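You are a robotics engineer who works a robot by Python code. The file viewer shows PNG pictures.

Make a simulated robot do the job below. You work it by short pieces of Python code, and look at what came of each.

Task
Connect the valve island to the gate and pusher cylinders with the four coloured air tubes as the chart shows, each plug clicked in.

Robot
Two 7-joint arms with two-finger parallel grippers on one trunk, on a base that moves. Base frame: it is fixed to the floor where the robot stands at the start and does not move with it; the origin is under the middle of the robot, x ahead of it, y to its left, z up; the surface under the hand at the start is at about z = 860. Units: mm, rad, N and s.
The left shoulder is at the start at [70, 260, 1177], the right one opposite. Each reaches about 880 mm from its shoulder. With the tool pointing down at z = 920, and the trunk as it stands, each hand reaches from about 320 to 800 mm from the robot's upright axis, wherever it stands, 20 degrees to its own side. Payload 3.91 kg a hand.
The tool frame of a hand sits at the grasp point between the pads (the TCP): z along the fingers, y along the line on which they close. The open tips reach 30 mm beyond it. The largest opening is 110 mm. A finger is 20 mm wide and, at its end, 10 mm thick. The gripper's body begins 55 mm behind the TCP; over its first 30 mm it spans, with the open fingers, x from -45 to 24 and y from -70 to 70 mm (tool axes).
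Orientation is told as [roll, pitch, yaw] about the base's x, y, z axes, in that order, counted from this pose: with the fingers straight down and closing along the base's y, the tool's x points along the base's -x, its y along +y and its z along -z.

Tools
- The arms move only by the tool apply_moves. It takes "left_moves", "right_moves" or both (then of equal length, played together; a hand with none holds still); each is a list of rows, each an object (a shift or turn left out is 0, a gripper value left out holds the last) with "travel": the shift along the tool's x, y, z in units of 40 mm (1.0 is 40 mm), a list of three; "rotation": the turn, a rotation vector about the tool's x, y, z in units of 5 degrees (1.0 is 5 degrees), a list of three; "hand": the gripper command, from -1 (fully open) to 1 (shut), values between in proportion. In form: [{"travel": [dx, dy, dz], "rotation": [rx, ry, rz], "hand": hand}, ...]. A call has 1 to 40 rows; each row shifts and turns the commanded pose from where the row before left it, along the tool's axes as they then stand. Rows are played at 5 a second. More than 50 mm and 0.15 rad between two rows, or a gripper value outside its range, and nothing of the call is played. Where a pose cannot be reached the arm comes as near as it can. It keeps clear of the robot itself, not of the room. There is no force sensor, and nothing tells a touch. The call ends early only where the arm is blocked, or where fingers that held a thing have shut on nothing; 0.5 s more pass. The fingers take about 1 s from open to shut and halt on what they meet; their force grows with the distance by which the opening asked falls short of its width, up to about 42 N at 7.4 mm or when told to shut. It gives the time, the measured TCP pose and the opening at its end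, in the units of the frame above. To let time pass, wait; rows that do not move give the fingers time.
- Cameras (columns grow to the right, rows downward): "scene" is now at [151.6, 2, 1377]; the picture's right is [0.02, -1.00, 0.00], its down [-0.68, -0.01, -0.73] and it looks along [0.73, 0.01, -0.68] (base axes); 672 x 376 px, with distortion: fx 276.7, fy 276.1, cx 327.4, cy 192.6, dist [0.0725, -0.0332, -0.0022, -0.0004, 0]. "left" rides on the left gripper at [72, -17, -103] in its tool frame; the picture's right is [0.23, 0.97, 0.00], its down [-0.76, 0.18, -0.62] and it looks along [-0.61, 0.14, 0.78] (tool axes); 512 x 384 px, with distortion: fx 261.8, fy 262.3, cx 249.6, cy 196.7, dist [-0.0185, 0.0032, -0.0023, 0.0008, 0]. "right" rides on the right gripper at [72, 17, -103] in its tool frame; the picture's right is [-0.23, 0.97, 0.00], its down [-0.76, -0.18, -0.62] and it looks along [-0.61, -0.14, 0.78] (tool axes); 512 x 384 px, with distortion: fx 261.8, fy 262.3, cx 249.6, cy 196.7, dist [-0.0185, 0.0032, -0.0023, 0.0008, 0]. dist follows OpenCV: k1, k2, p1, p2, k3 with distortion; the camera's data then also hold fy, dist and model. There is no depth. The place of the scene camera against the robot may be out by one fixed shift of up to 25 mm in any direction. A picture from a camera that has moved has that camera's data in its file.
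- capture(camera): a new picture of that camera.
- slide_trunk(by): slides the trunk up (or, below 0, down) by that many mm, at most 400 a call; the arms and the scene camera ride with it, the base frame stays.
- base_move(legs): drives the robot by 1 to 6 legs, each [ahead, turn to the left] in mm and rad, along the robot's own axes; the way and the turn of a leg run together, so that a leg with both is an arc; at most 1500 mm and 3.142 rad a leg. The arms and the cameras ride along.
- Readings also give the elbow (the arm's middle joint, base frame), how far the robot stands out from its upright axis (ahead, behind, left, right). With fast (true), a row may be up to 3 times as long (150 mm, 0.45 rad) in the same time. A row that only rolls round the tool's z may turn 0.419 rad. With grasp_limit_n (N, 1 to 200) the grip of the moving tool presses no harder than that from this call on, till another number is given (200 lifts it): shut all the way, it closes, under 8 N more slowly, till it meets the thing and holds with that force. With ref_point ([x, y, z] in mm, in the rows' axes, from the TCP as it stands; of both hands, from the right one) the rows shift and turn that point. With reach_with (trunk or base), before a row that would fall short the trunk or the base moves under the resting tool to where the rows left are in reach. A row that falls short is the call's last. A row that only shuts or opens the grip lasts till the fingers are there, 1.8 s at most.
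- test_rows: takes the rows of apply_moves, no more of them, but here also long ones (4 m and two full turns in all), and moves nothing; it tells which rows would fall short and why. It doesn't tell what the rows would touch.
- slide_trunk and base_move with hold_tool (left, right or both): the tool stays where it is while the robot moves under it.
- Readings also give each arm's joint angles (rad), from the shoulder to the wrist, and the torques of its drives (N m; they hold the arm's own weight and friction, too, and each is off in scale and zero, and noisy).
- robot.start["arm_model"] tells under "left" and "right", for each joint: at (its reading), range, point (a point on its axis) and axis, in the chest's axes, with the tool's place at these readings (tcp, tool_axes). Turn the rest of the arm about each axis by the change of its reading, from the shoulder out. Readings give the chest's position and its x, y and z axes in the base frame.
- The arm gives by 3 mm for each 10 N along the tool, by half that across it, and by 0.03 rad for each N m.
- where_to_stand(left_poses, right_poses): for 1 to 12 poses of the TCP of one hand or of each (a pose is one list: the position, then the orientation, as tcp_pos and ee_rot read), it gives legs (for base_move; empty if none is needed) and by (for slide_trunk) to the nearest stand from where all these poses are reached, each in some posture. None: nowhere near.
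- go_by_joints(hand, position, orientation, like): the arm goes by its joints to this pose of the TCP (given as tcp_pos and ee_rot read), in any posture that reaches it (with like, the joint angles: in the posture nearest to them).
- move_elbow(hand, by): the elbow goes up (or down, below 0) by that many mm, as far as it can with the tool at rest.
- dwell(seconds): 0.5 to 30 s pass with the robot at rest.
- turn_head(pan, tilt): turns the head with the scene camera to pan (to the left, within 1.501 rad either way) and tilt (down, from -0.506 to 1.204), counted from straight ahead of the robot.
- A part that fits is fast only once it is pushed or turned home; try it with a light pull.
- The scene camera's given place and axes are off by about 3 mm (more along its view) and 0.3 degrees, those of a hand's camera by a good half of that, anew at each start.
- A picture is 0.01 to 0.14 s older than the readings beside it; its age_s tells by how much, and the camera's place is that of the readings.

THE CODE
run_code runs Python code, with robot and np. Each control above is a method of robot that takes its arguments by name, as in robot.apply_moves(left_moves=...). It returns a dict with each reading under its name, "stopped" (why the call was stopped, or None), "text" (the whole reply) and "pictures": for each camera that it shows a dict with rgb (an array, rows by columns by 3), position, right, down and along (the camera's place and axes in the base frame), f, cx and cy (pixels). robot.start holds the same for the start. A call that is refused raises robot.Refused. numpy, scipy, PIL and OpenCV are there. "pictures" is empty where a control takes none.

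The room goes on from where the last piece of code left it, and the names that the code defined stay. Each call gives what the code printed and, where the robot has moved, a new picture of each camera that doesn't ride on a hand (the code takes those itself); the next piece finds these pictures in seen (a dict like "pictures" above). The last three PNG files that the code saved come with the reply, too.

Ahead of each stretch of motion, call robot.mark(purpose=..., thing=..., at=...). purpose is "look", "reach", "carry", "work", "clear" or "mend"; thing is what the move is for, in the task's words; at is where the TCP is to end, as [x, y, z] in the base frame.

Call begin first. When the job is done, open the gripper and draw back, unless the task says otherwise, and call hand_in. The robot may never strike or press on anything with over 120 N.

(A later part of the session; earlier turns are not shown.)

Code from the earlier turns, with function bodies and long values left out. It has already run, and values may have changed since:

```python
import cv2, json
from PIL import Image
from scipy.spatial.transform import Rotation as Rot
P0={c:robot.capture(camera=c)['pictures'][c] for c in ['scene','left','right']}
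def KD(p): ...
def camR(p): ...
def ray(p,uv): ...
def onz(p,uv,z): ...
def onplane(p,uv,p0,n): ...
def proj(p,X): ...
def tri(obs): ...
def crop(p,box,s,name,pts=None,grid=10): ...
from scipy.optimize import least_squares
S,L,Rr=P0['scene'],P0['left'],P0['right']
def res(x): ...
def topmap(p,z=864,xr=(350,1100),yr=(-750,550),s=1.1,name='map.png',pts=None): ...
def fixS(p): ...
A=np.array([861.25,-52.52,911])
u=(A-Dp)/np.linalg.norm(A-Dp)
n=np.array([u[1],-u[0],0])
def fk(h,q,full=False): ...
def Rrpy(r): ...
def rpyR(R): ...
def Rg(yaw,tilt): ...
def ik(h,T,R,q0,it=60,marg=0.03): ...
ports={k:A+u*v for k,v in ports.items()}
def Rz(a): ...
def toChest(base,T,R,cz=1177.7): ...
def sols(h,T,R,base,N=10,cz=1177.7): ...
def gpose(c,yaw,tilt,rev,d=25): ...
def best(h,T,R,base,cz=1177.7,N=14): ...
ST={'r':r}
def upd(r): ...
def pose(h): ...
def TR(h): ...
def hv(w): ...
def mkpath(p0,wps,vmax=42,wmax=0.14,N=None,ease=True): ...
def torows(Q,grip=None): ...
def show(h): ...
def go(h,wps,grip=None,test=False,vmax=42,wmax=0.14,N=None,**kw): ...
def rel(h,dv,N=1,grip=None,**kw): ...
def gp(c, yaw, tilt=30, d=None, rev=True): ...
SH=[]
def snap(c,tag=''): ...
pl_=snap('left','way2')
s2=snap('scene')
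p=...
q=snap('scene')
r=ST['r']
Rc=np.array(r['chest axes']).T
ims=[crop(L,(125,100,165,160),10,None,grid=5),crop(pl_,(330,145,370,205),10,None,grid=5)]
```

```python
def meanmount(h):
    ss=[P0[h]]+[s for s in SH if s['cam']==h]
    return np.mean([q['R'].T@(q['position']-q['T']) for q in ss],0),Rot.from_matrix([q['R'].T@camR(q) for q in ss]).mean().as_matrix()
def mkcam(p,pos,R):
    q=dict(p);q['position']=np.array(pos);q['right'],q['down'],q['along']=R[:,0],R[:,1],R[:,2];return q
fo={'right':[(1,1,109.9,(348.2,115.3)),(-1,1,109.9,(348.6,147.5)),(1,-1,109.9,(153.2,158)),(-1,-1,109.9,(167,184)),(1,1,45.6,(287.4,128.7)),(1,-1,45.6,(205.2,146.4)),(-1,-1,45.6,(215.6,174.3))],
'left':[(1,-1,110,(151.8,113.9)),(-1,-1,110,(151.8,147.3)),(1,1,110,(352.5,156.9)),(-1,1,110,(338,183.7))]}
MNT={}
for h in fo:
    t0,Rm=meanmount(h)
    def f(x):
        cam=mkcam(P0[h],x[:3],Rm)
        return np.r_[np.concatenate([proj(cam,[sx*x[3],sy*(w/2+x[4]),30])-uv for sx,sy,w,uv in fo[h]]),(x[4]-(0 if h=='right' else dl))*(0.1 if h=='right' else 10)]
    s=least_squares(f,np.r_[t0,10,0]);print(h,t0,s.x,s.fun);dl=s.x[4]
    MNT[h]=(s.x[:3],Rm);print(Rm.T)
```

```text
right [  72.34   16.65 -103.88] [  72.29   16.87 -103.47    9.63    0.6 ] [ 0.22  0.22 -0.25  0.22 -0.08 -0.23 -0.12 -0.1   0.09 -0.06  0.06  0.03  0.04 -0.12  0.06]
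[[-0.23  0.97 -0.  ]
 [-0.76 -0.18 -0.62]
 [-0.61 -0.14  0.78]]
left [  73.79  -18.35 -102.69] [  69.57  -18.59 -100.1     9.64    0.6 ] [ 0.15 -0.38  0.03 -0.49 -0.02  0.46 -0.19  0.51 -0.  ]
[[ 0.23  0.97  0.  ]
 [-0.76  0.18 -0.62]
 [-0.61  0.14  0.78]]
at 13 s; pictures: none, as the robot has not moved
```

```python
from scipy.ndimage import map_coordinates, gaussian_filter1d
RH,HL,TL,RT,FL=8.66,13.,14.,3.5,9.4
def snapm(c,tag='',k=4):
    p=snap(c,tag);ims=[p['rgb'].astype(float)]+[robot.capture(camera=c)['pictures'][c]['rgb'].astype(float) for _ in range(k-1)]
    p['rgb']=np.clip(np.mean(ims[1:],0)+.5,0,255).astype(np.uint8);return p
def tcam(p): return mkcam(p,*MNT[p['cam']])       # camera in the tool frame
def wcam(p,T=None,R=None):
    t,Rm=MNT[p['cam']];T=p['T'] if T is None else T;R=p['R'] if R is None else R
    return mkcam(p,T+R@t,R@Rm)
def plugR(x): return Rot.from_euler('xyz',[x[5],x[4],x[3]]).as_matrix()
def plug_samples(cam,x):
    R=plugR(x);o=R.T@(cam['position']-x[:3])
    V=[np.array([0,RH*np.cos(a),RH*np.sin(a)]) for a in np.arange(6)*np.pi/3];ex=np.array([1.,0,0])
    def facing(nrm,pt): v=o-pt;return nrm@v/np.linalg.norm(v)/np.linalg.norm(nrm)
    fv=[facing(V[i]+V[(i+1)%6],(V[i]+V[(i+1)%6])/2) for i in range(6)]
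    out=[]
    for i in range(6):
        if max(fv[i],fv[i-1])>0 and not (0<min(fv[i],fv[i-1])<0.2):
            for s in np.linspace(-11,11,10): out.append((V[i]+ex*s,ex,'long'))
        for sg in (1,-1):
            fe=facing(ex*sg,ex*sg*HL);d=V[(i+1)%6]-V[i]
            if (fv[i]>0.25 and (fe<0 or fe>0.12)) or (fv[i]<0 and fe>0.12):
                for s in (.2,.4,.6,.8):
                    q=V[i]+d*s+ex*sg*HL
                    if fv[i]<0:
                        w=np.cross(ex,o-q);w/=np.linalg.norm(w)
                        if abs(q@w)<5.5: continue
                    out.append((q,d/np.linalg.norm(d),'end'))
    w=np.cross(ex,o);w/=np.linalg.norm(w)
    for sg in (1,-1):
        for s in np.linspace(HL+3,HL+TL-4,4): out.append((ex*s+w*sg*RT,ex,'tip'))
    return out
def occluded(cam,X):
    # is X hidden by a finger of this camera's hand?
    if 'w' not in cam: return np.zeros(len(X),bool)
    t,Rm=MNT[cam['cam']];Xt=((X-cam['position'])@camR(cam))@Rm.T+t;bad=np.zeros(len(X),bool)
    for s in np.linspace(0.02,0.99,120):
        Q=t+(Xt-t)*s;ay=np.abs(Q[:,1])
        bad|=(np.abs(Q[:,0])<11.5)&(ay>cam['w']/2-.7)&(ay<cam['w']/2+np.where(Q[:,2]>10,13,19))&(Q[:,2]<31.5)
        bad|=(Q[:,0]<26)&(Q[:,2]<-53)
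    return bad
def edge_search(img,uv,nv,rng_):
    ts=np.arange(-rng_-1.5,rng_+1.51,0.25);pts=uv[:,None,:]+ts[None,:,None]*nv[:,None,:]
    pr=np.stack([map_coordinates(img[...,k],[pts[...,1],pts[...,0]],order=1,mode='nearest') for k in range(img.shape[2])],-1)
    g=np.linalg.norm(gaussian_filter1d(pr,2.4,axis=1,order=1),axis=2)*4
    gw=g*np.exp(-(ts/(1.5*rng_))**2/2);gw[:,np.abs(ts)>rng_]=0
    ismax=np.zeros_like(g,bool);ismax[:,1:-1]=(g[:,1:-1]>=g[:,2:])&(g[:,1:-1]>=g[:,:-2]);gw*=ismax
    i=np.clip(gw.argmax(1),1,len(ts)-2);k=np.arange(len(i));a,b,c=g[k,i-1],g[k,i],g[k,i+1]
    off=ts[i]+0.25*np.clip(0.5*(a-c)/np.minimum(a-2*b+c,-1e-9),-1,1)
    return uv+off[:,None]*nv,np.where(gw.max(1)>0,b,0)
def fit_plug(cam,x0,sig,rngs=(4,2.5,1.5,1.2),verbose=True):
    img=cam['rgb'].astype(float);x=np.array(x0,float);x0=x.copy();sig=np.array(sig,float)
    for rg in rngs:
        sm=plug_samples(cam,x);P=np.array([s[0] for s in sm]);Dv=np.array([s[1] for s in sm]);R=plugR(x)
        X=P@R.T+x[:3];uv=proj(cam,X);tv=proj(cam,X+Dv@R.T*.1)-uv;tv/=np.linalg.norm(tv,axis=1)[:,None];nv=np.c_[-tv[:,1],tv[:,0]]
        e,st=edge_search(img,uv,nv,rg);ok=(st>3)&~occluded(cam,X)&(uv[:,0]>2)&(uv[:,1]>2)&(uv[:,0]<img.shape[1]-3)
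        wt=np.minimum(st/15,1)*np.array([.5 if s[2]=='tip' else 1 for s in sm])
        def f(y): return np.r_[(((proj(cam,P@plugR(y).T+y[:3])-e)*nv).sum(1)*wt)[ok]/0.3,(y-x0)/sig]
        s=least_squares(f,x,loss='soft_l1',x_scale=[1,1,1,.05,.05,.05]);x=s.x
    if verbose: print('plug',x[:3],'ypr',np.degrees(x[3:]),'n',ok.sum(),'med px',round(float(np.median(np.abs(s.fun[:-6]))*.3),2),'sd',np.sqrt(np.diag(np.linalg.inv(s.jac.T@s.jac)))*[1,1,1,57,57,57])
    return x
def draw_plug(cam,x,name,s=8,m=60,extra=None):
    P=np.array([q[0] for q in plug_samples(cam,x)]+[[HL+TL,0,0],[-HL-FL,0,0]]);uv=proj(cam,P@plugR(x).T+x[:3]);c=proj(cam,x[:3]+plugR(x)[:,0]*8)
    if extra is not None: uv=np.vstack([uv,extra])
    x0,y0=max(int(c[0]-m),0),max(int(c[1]-m),0);im=crop(cam,(x0,y0,x0+2*m,y0+2*m),s,None)
    for a,b in uv: cv2.circle(im,(int(round((a-x0+.5)*s)),int(round((b-y0+.5)*s))),1,(255,0,255),-1)
    if name: Image.fromarray(im).save(name)
    return im
def fused(h,p=None):
    # mean of the TCP reading and the pose that the camera's data imply
    r=ST['r'];T,R=TR(h)
    if p is None: p=robot.capture(camera=h)['pictures'][h]
    t0,Rm=meanmount(h);R2=camR(p)@Rm.T;Rf=Rot.from_matrix([R,R2]).mean().as_matrix();T2=p['position']-Rf@t0
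    return (T+T2)/2,Rf
def fkw(h):
    r=ST['r'];T,R=fk(h,r[h+'_joint angles']);Rb=Rz(BASE[2]);return Rb@T+[BASE[0],BASE[1],490.2-r['trunk travel left (down, up)'][0]],Rb@R
BASE=[216.8,0.5,0.0054]
p=snapm('right','pre_yfar');SH.pop();p['T'],p['R']=fused('right',p);print(p['T'],fkw('right')[0])
cam=wcam(p)
x=fit_plug(cam,[666,61,867.5,np.radians(114),0,0],[5,5,5,.2,.02,.02]);draw_plug(cam,x,'a.png')
xg=fit_plug(cam,[728,72.5,867.5,np.radians(-94),0,0],[5,5,5,.2,.02,.02]);draw_plug(cam,xg,'b.png')
xg2=fit_plug(cam,[778,64,867.5,np.radians(-91),0,0],[5,5,5,.2,.02,.02]);draw_plug(cam,xg2,'c.png')
```

```text
[672.3   49.45 946.05] [670.06  48.92 947.16]
plug [666.83  61.75 866.61] ypr [114.37   0.12  -0.2 ] n 72 med px 0.1 sd [0.08 0.08 0.66 0.27 0.86 0.51]
plug [731.06  72.37 858.3 ] ypr [-95.33  -0.02 -10.15] n 19 med px 0.11 sd [ 3.1   1.13 12.23  0.97  1.11  2.58]
plug [780.77  62.33 861.98] ypr [-92.2    0.13  -0.56] n 30 med px 0.08 sd [0.83 0.17 1.78 0.72 1.11 0.58]
at 13 s; pictures: a.png, b.png, c.png
```

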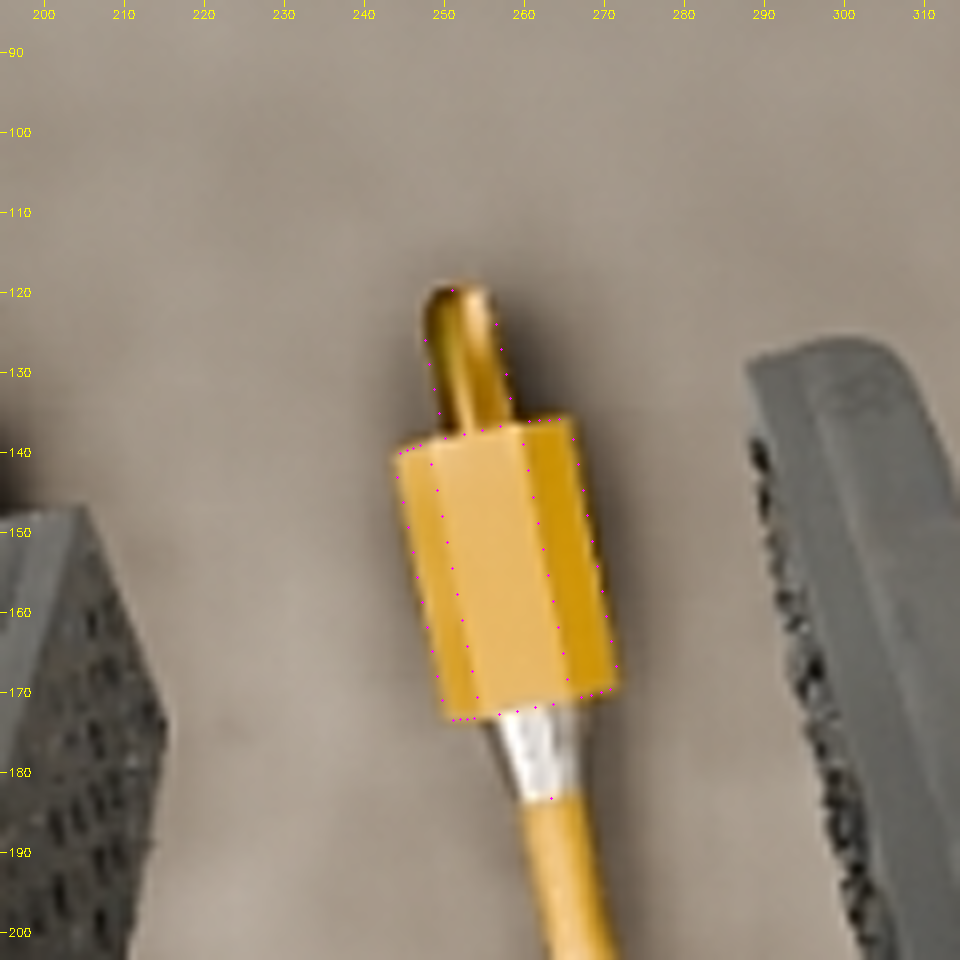

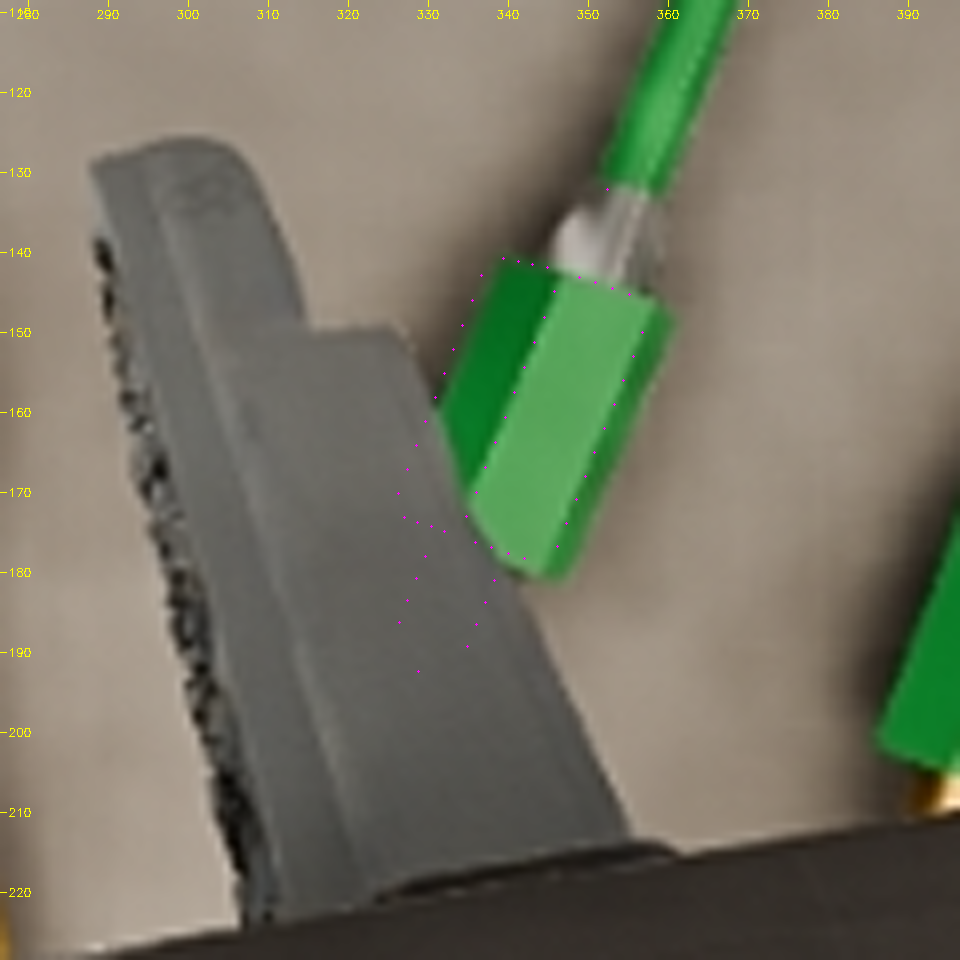

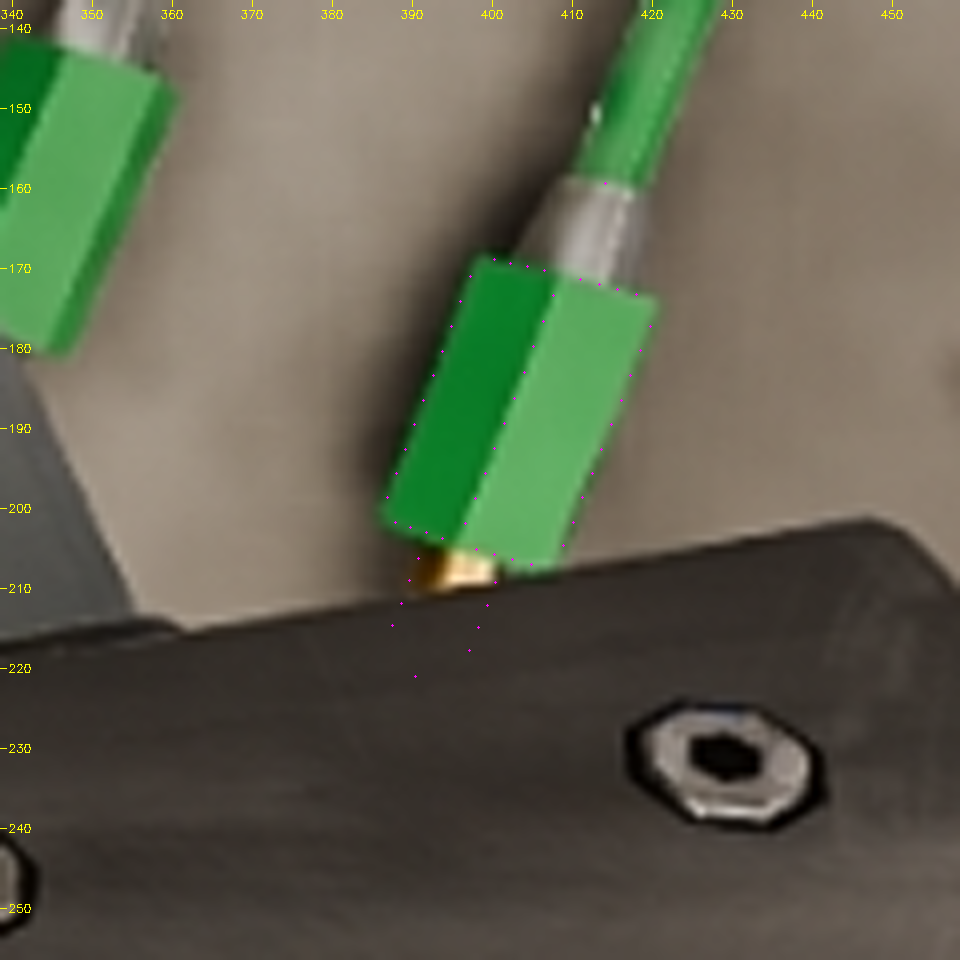

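```python
DG=28.2
c=np.array([666.9,61.8,867.2]);yaw=114.4
robot.mark(purpose='reach',thing='yellow air tube, far plug',at=list(gp(c,yaw)[:3]))
go('right',[gp(c,yaw)],grip=46,vmax=25)
XN=np.r_[0,0,DG,Rot.from_matrix(Rrpy([0,np.radians(30),np.pi]).T).as_euler('xyz')[::-1]]
RG=Rrpy([0,np.radians(30),np.pi])   # tool axes in the "grasp frame": x along the plug, z up, origin at the nominal plug centre
def gcam(p):
    return wcam(p,-RG[:,2]*DG,RG)
p=snapm('right','at_yfar');x=fit_plug(gcam(p),np.zeros(6),[3,3,3,.1,.02,.02]);draw_plug(gcam(p),x,'a.png')
print(fused('right',p)[0],fkw('right')[0],ST['r']['right_joint torques'])
if np.abs(x[:3]).max()<2:
    rel('right',[0,0,0],grip=0)
    p=snapm('right','grip_yfar');crop(p,(190,95,310,215),8,'b.png')
    print(fused('right',p)[0],fkw('right')[0],ST['r']['right_joint torques'])
```

```text
t=14.7 right pos [671.5  48.9 890.9] rpy [  0.    29.97 294.17] w 45.6 q [ 1.82  0.09 -2.2   1.74 -0.43  0.31 -1.82] stopped None
plug [-0.17 -0.86 -0.91] ypr [ 0.08  0.05 -0.25] n 70 med px 0.12 sd [0.06 0.06 0.35 0.21 0.72 0.41]
[671.64  48.88 891.54] [668.81  48.06 891.92] [22.29, 1.99, 6.96, -1.29, 1.04, 0.01, 0.05]
t=15.6 right pos [672.7  48.5 891.3] rpy [ -0.06  29.91 294.63] w 15.5 q [ 1.82  0.09 -2.2   1.74 -0.43  0.32 -1.83] stopped None
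[672.57  48.7  891.63] [669.67  48.57 891.5 ] [22.18, 1.82, 7.48, -1.16, 0.97, 0.03, 0.01]
at 16 s; pictures: scene, a.png, b.png
```

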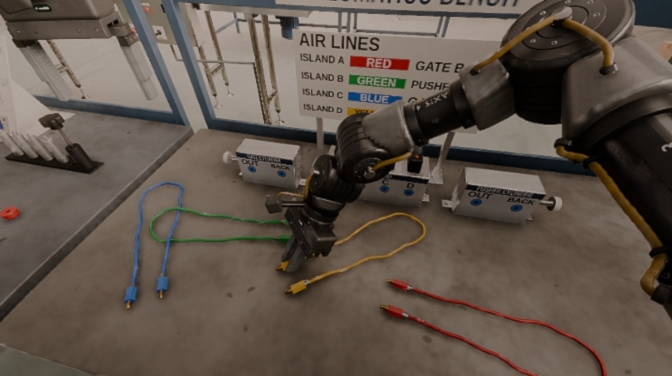

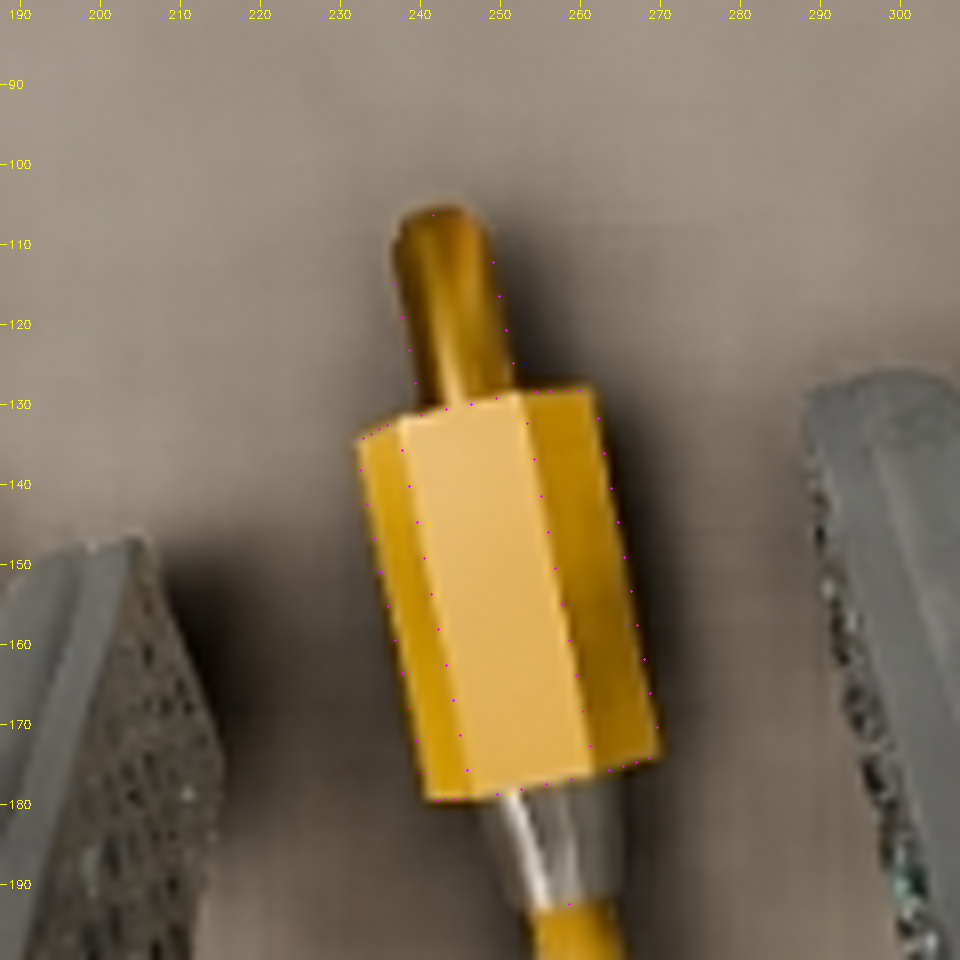

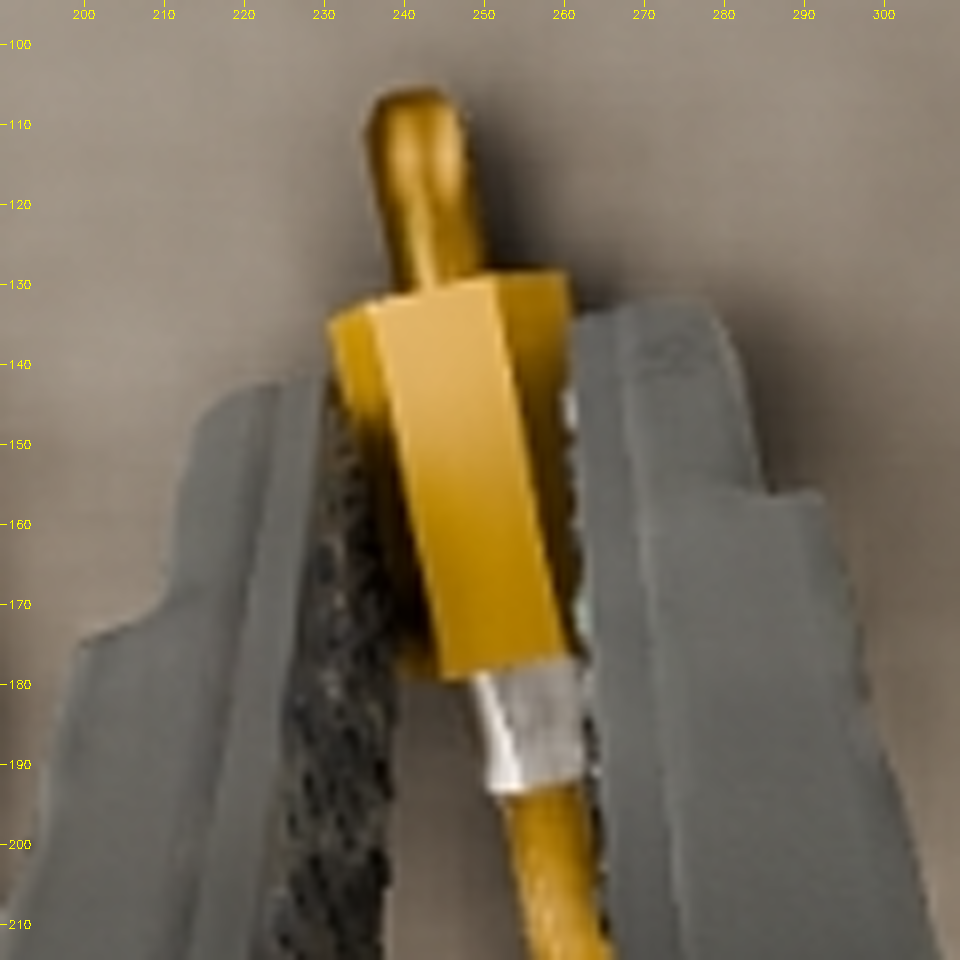

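```python
def occluded(cam,X):
    if 'w' not in cam: return np.zeros(len(X),bool)
    t,Rm=MNT[cam['cam']];Xt=((X-cam['position'])@camR(cam))@Rm.T+t;bad=np.zeros(len(X),bool)
    for s in np.linspace(0.02,1.0,160):
        Q=t+(Xt-t)*s;ay=np.abs(Q[:,1])
        bad|=(np.abs(Q[:,0])<10.8)&(ay>cam['w']/2-.5)&(ay<cam['w']/2+np.where(Q[:,2]>10,12.5,18))&(Q[:,2]<31.2)
    uv=np.atleast_2d(proj(cam,X))
    edge=(265-(uv[:,0]-57)*0.161) if cam['cam']=='right' else (203+(uv[:,0]-45)*0.15)
    return bad|(uv[:,1]>edge-2)
x=fit_plug(gcam(p),[0,0,-.9,0,0,0],[3,3,3,.1,.02,.1],rngs=(2,1.5,1.2));xin=x.copy()
g=gp(ports['P_back']-n*75+[0,0,0],-15)
wps=[gp([675,45,940],108),gp([715,-90,990],72),gp([715,-290,980],20),g]
t=go('right',wps,test=True)
if 'every row is in reach' in t['text']:
    robot.mark(purpose='carry',thing='yellow air tube plug to pusher BACK',at=list(gp(ports['P_back']-n*13,-15)[:3]))
    go('right',wps,vmax=36)
    p=snapm('right','pre_Pback');crop(p,(0,0,512,384),2,'a.png',grid=40,pts=proj(wcam(p),[ports['P_back'],ports['P_out']]))
    x=fit_plug(gcam(p),xin,[3,3,3,.1,.1,.1],rngs=(2,1.5,1.2));draw_plug(gcam(p),x,'b.png')
    print(fused('right',p)[0],fkw('right')[0],ST['r']['right_joint torques'])
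```

```text
plug [-0.07  0.06 -1.1 ] ypr [-0.18 -0.12 -0.12] n 46 med px 0.1 sd [0.08 0.14 0.48 0.28 0.77 0.99]
19 rows: every row is in reach
t=19.9 right pos [ 672.3 -409.8  934.9] rpy [  0.23  29.91 165.3 ] w 15.5 q [ 2.04  1.11 -2.22  2.37 -1.21 -0.54 -0.14] stopped None
plug [-0.2  -0.11 -0.58] ypr [ 0.43 -0.11 -1.4 ] n 47 med px 0.08 sd [0.09 0.14 0.44 0.27 0.99 0.99]
[ 672.32 -410.57  935.5 ] [ 669.88 -410.18  936.59] [13.6, -5.66, 6.96, 0.26, 0.06, -0.51, -0.01]
at 20 s; pictures: scene, a.png, b.png
```

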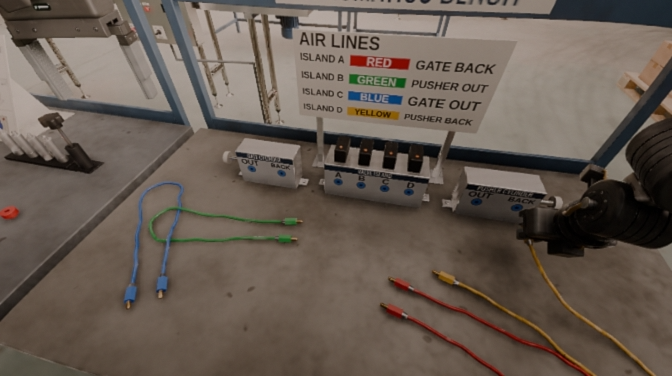

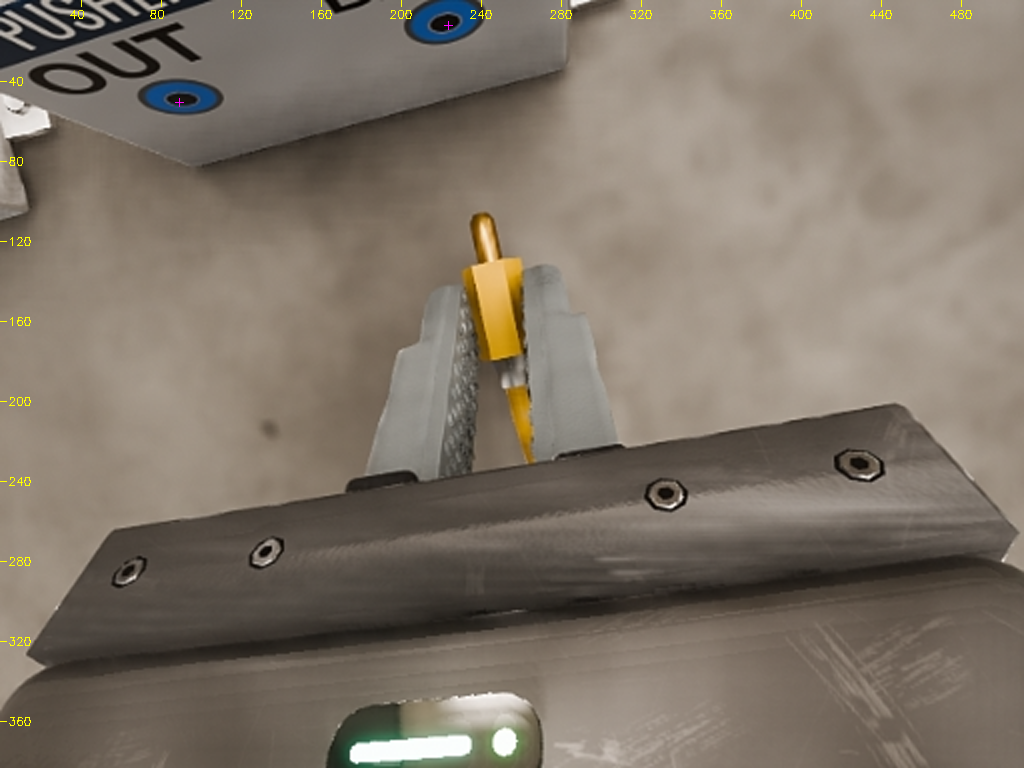

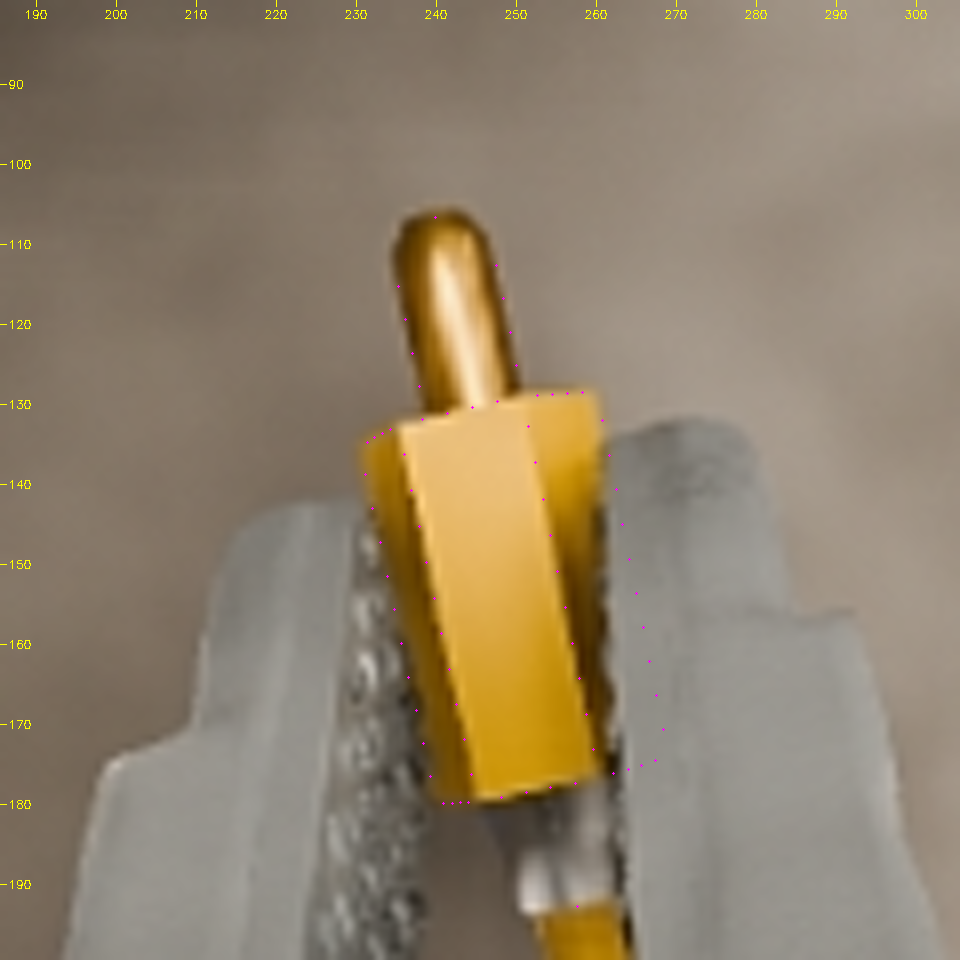

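```python
crop(p,(50,0,310,95),6,'a.png',grid=10)
s3=snap('scene');topmap(s3,name='b.png')
ims=[crop(p,(195,0,245,35),14,None,grid=5),crop(p,(65,30,115,65),14,None,grid=5)]
Image.fromarray(np.clip(np.hstack(ims)*1.7,0,255).astype(np.uint8)).save('c.png')
```

```text
at 20 s; pictures: a.png, b.png, c.png
```

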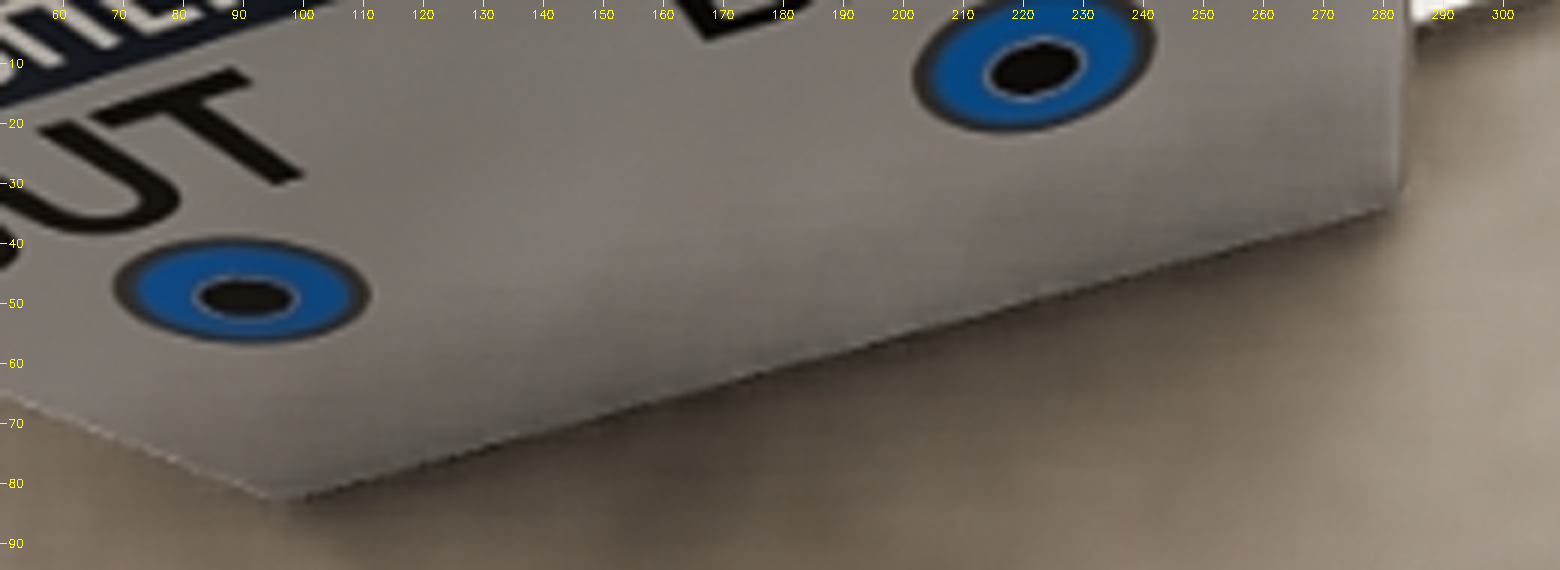

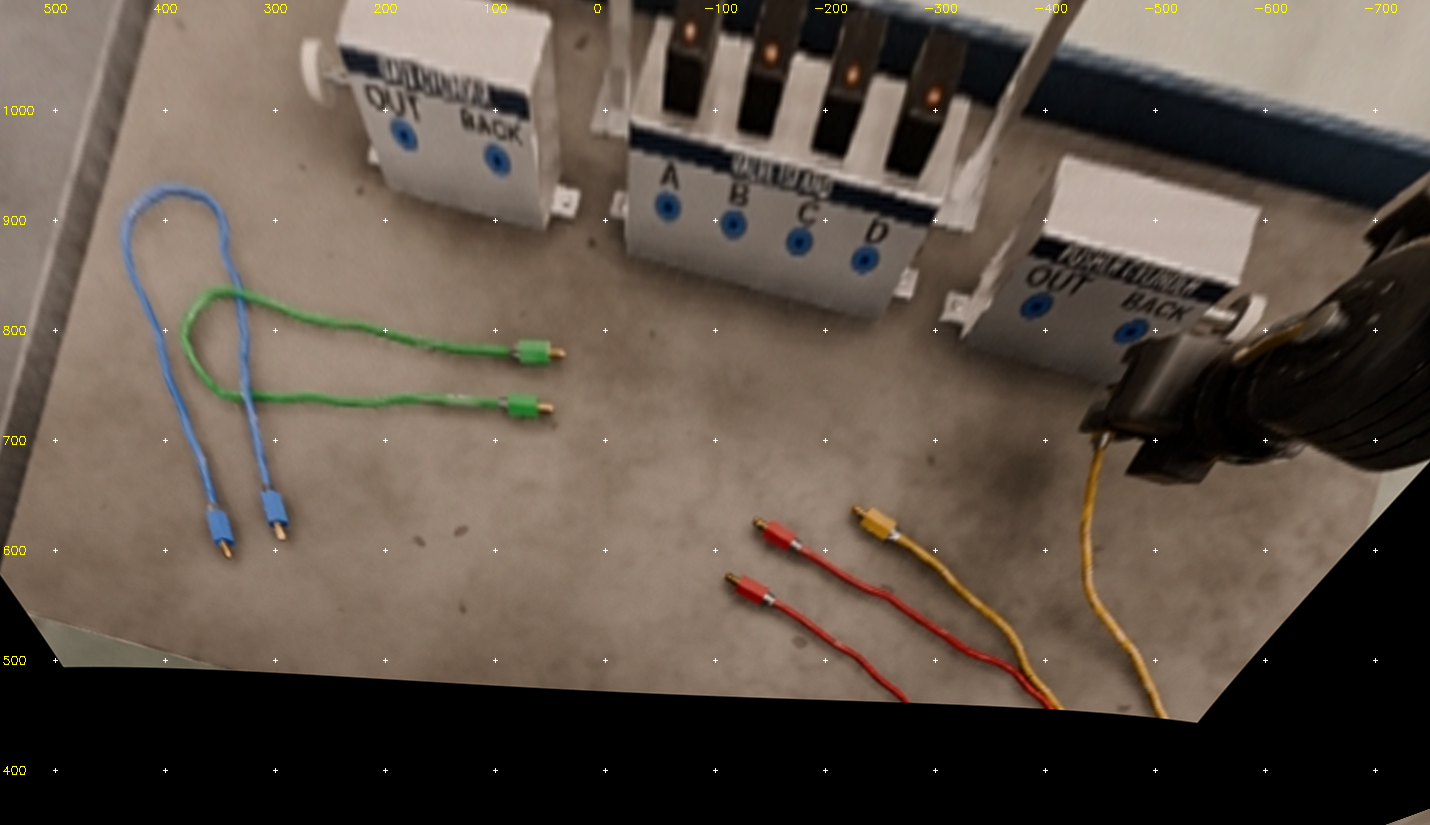

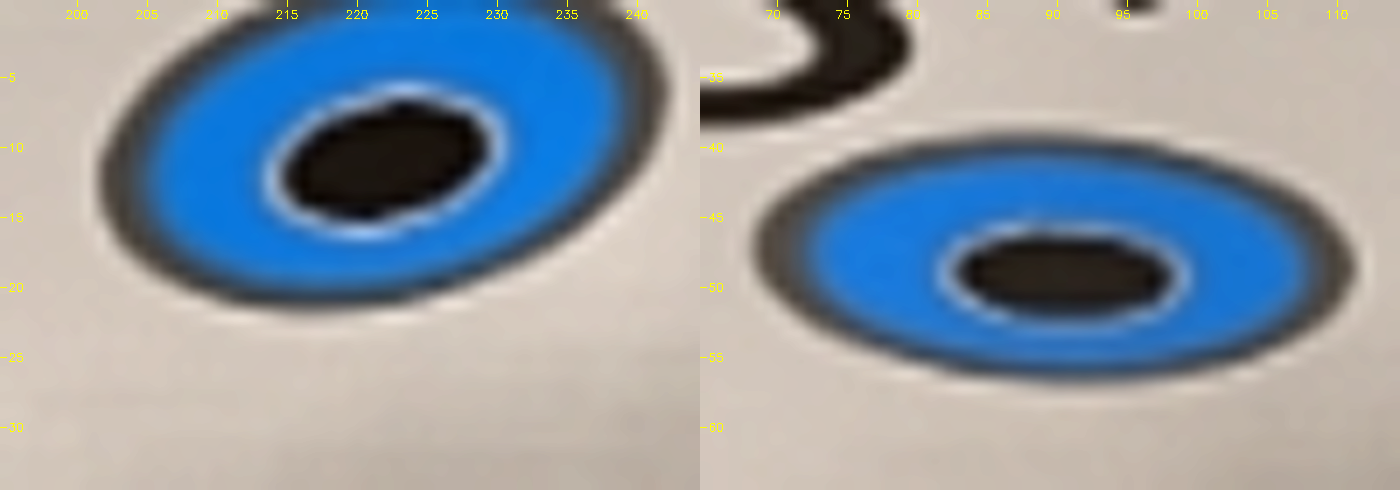

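```python
PU={'G_out':225,'G_back':145,'A':0,'B':-56,'C':-112,'D':-168,'P_out':-314.5,'P_back':-394.5}
def fit_ports(cam,offs,x0,ro=12.,sro=0.01,sig=(5,5,5,.05,.004,.004),rngs=(5,3,1.5,1.2),name=None,plug=None,rb=10.,verbose=True):
    # x = port centre (3), yaw, pitch, roll of the block; offs = lateral places of the ports used
    img=cam['rgb'].astype(float);x=np.r_[x0,ro];xp=x.copy();sig=np.r_[sig,sro]
    blue=(255*(img[...,2]-img[...,0])/(img.sum(2)+20))[...,None];red=img[...,:1]
    a=np.linspace(0,2*np.pi,48,endpoint=False);a=np.tile(a,len(offs));o=np.repeat(offs,48)
    def pts(y,a,r=None):
        r=y[6] if r is None else r
        return np.c_[0*a,o+r*np.cos(a),r*np.sin(a)]@plugR(y).T+y[:3]
    # coarse: align on blueness
    bestv=-1e9
    for dx in np.arange(-6,6.1,.75):
        for dy in np.arange(-6,6.1,.75):
            y=x.copy();y[:3]+=plugR(x)@[dx,dy,0];uv=proj(cam,np.vstack([pts(y,a,6.5),pts(y,a,8.5)]))
            v=map_coordinates(blue[...,0].clip(0),[uv[:,1],uv[:,0]],order=1,mode='nearest').sum()
            if v>bestv: bestv=v;yb=y
    x=yb
    for rg in rngs[-3:]:
        X=pts(x,a);uv=proj(cam,X);tv=proj(cam,pts(x,a+.01))-uv;tv/=np.linalg.norm(tv,axis=1)[:,None];nv=np.c_[-tv[:,1],tv[:,0]]
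        e,st=edge_search(img.mean(2,keepdims=True),uv,nv,min(rg,2));ok=(st>4)&(uv[:,0]>3)&(uv[:,1]>3)&(uv[:,0]<img.shape[1]-4)&~occluded(cam,X)
        if plug is not None:
            for s_ in np.linspace(-13,27,21):
                C=plug[:3]+plugR(plug)[:,0]*s_;d=X-cam['position'];d/=np.linalg.norm(d,axis=1)[:,None]
                ok&=np.linalg.norm(np.cross(C-cam['position'],d),axis=1)>(10 if s_<10 else 4.5)
        def f(y): return np.r_[(((proj(cam,pts(y,a))-e)*nv).sum(1))[ok]/0.3,(y-xp)/sig]
        s=least_squares(f,x,loss='soft_l1',x_scale=[1,1,1,.02,.02,.02,.3]);x=s.x
    if verbose: print('port',x[:3],'ypr',np.degrees(x[3:6]),'ro',round(x[6],2),'n',ok.sum(),'med px',round(float(np.median(np.abs(s.fun[:-7]))*.3),2),'sd',np.sqrt(np.diag(np.linalg.inv(s.jac.T@s.jac)))*[1,1,1,57,57,57,1])
    if name:
        im=crop(cam,(0,0,512,230),3,None,grid=20)
        for a_,b_ in proj(cam,pts(x,a))[ok]: cv2.circle(im,(int(round((a_+.5)*3)),int(round((b_+.5)*3))),1,(255,0,255),-1)
        Image.fromarray(im).save(name)
    return x[:6]
cam=gcam(p)
xp_=fit_ports(cam,[0,80],[75,0,0,0,0,0],sro=1,name='a.png')
for uv in [(97.5,83),(140,72),(200,55.5),(260,39.2),(281.5,33.3)]:
    print(plugR(xp_).T@(onplane(cam,uv,xp_[:3],plugR(xp_)[:,0])-xp_[:3]))
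for uv in [(222.1,10.9),(90.5,49.2)]:
    print('hole',plugR(xp_).T@(onplane(cam,uv,xp_[:3],plugR(xp_)[:,0])-xp_[:3]))
def g2w(h,X,p=None):
    T,R=fused(h,p);return T+R@(RG.T@np.array(X)+[0,0,DG])
print(g2w('right',xp_[:3]),ports['P_back'])
```

```text
port [77.92 -0.37 -1.69] ypr [-0.15 -0.08  0.19] ro 11.09 n 82 med px 0.05 sd [0.2  0.07 0.38 0.11 0.16 0.21 0.03]
[ -0.   111.55 -47.46]
[  0.    75.73 -48.34]
[ -0.    27.3  -47.64]
[ -0.   -17.5  -46.94]
[ -0.   -32.79 -46.53]
hole [-0.    0.08 -0.54]
hole [ 0.  80.5 -0.6]
[ 761.11 -434.53  909.2 ] [ 758.78 -434.    911.  ]
at 20 s; pictures: a.png
```

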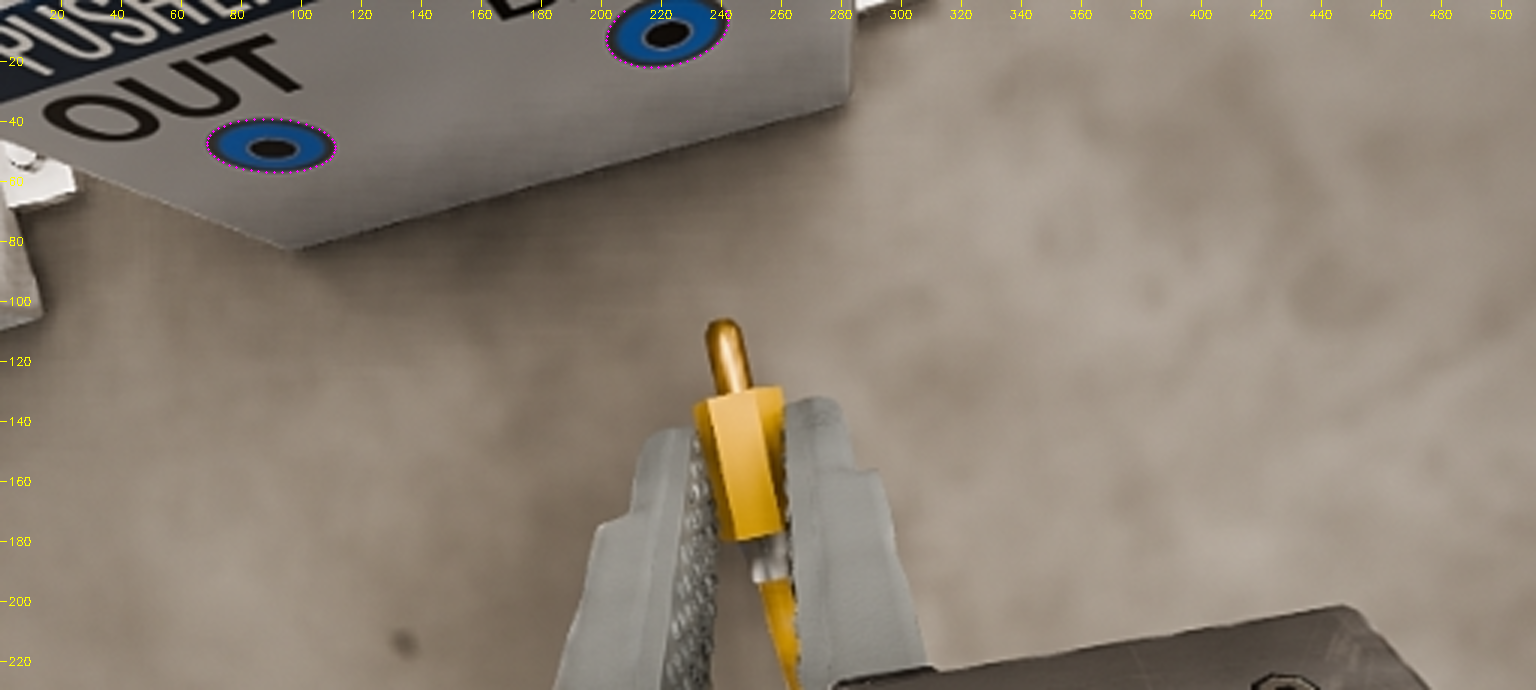

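```python
def relg(h,steps,grip=None,**kw):
    rows=[]
    for dv in steps:
        dv=np.array(dv,float);row={'travel':[float(v) for v in RG.T@dv[:3]/40]}
        if len(dv)>3: row['rotation']=[float(v) for v in RG.T@dv[3:]/5]
        if grip is not None: row['hand']=hv(grip)
        rows.append(row)
    r=upd(robot.apply_moves(**{h+'_moves':rows},**kw));show(h);return r
def bench(X): X=np.array(X)-A;return np.array([X@n,X@u,X[2]+A[2]])
def state(h,p=None):
    T,R=fused(h,p);T2,R2=fkw(h);print('  plug pt (bench) read',bench(T+R[:,2]*DG),'fk',bench(T2+R2[:,2]*DG),'tau',np.array(ST['r'][h+'_joint torques']))
state('right')
d=np.array([48,-0.35,-1.2])
relg('right',[d*.3,d*.35,d*.25,d*.1])
p=snapm('right','mouth_Pback');cam=gcam(p);state('right',p)
x=fit_plug(cam,xin,[3,3,3,.1,.1,.1],rngs=(2,1.5,1.2))
xp_=fit_ports(cam,[0,80],[30,0,-.5,0,0,0],ro=11.09,name='a.png',plug=x)
draw_plug(cam,x,'b.png',extra=proj(cam,[xp_[:3]]))
```

```text
plug pt (bench) read [ -75.52 -394.83  911.05] fk [ -77.9  -395.05  912.19] tau [13.6  -5.66  6.96  0.26  0.06 -0.51 -0.01]
t=21.0 right pos [ 718.3 -425.3  933.4] rpy [  0.23  29.91 165.36] w 15.5 q [ 1.96  1.11 -2.13  2.18 -1.15 -0.48 -0.32] stopped None
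  plug pt (bench) read [ -26.77 -396.99  909.47] fk [ -29.45 -397.55  909.94] tau [14.68 -4.66  7.27 -0.32  0.41 -0.69 -0.01]
plug [-0.1  -0.02 -0.68] ypr [ 0.28 -0.81 -0.77] n 46 med px 0.11 sd [0.09 0.15 0.45 0.28 1.04 1.06]
port [29.    2.15 -0.83] ypr [-0.32  0.02  0.27] ro 11.09 n 87 med px 0.11 sd [0.12 0.1  0.54 0.07 0.14 0.31 0.01]
at 21 s; pictures: scene, a.png, b.png
```

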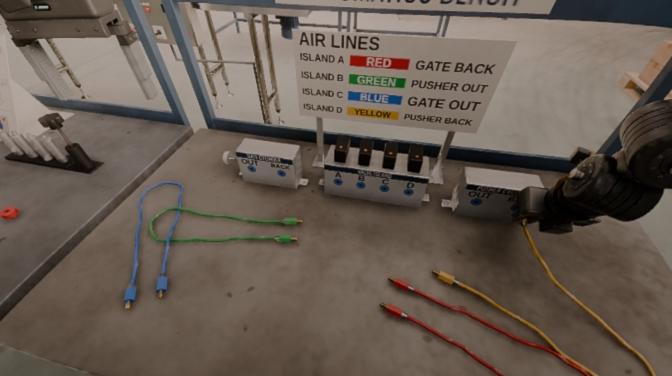

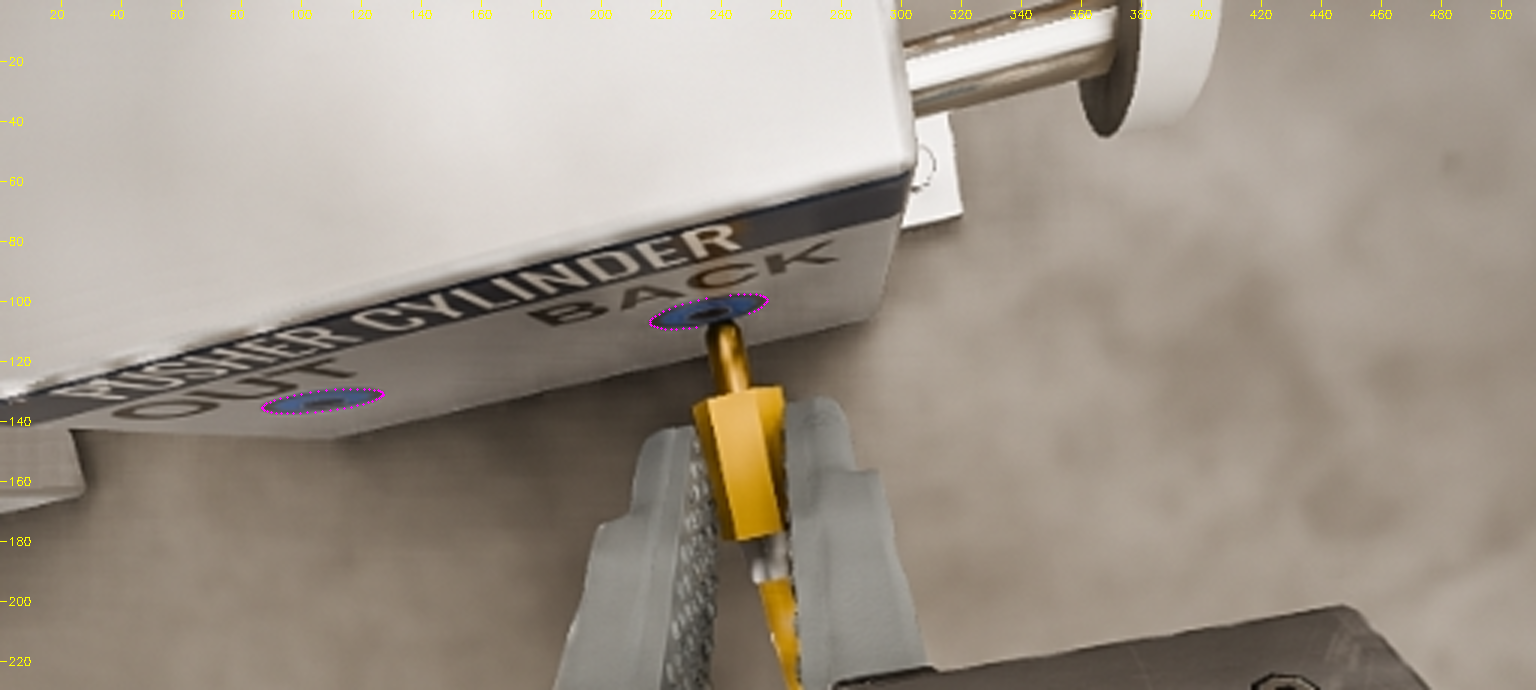

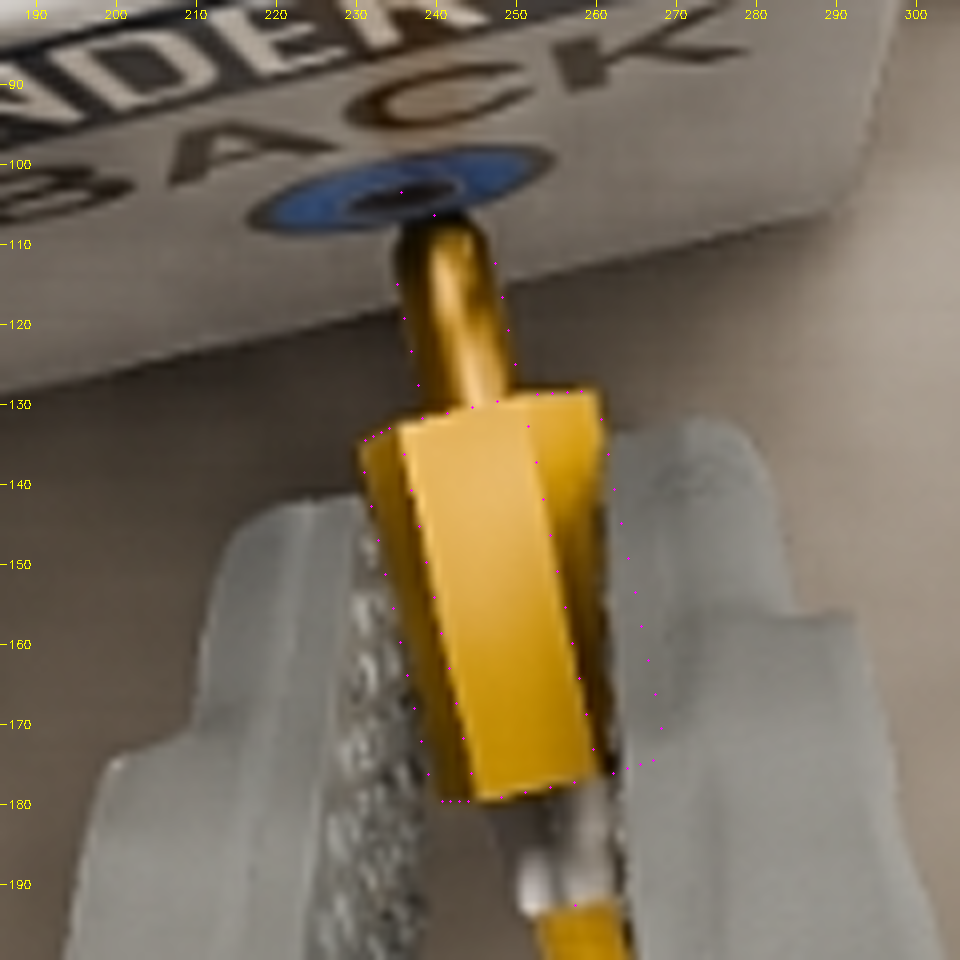

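```python
robot.mark(purpose='work',thing='yellow air tube plug into pusher BACK',at=list(gp(ports['P_back']-n*11,-15)[:3]))
relg('right',[[0.3,2.0,0],[1.2,0,0],[3,0,0],[3.5,0,0]])
p=snapm('right','half_Pback');cam=gcam(p);state('right',p)
x=fit_plug(cam,xin,[3,3,3,.1,.1,.1],rngs=(2,1.5,1.2))
xp_=fit_ports(cam,[0,80],[21,0,-.8,0,0,0],ro=11.09,name='a.png',plug=x)
draw_plug(cam,x,'b.png',extra=proj(cam,[xp_[:3]]))
```

```text
t=22.3 right pos [ 725.7 -424.2  934.1] rpy [  0.11  29.45 165.3 ] w 15.5 q [ 1.96  1.09 -2.13  2.15 -1.15 -0.46 -0.33] stopped None
  plug pt (bench) read [ -20.47 -394.89  909.98] fk [ -23.58 -395.2   910.9 ] tau [16.08 -6.26  9.19 -1.63  0.84 -1.14  0.06]
plug [-0.12 -0.03 -0.65] ypr [ 0.17 -0.78 -0.7 ] n 48 med px 0.09 sd [0.09 0.13 0.43 0.27 1.   0.94]
port [23.08  0.12 -1.53] ypr [-0.39 -0.26  0.19] ro 11.09 n 83 med px 0.1 sd [0.09 0.11 0.51 0.06 0.17 0.29 0.01]
at 22 s; pictures: scene, a.png, b.png
```

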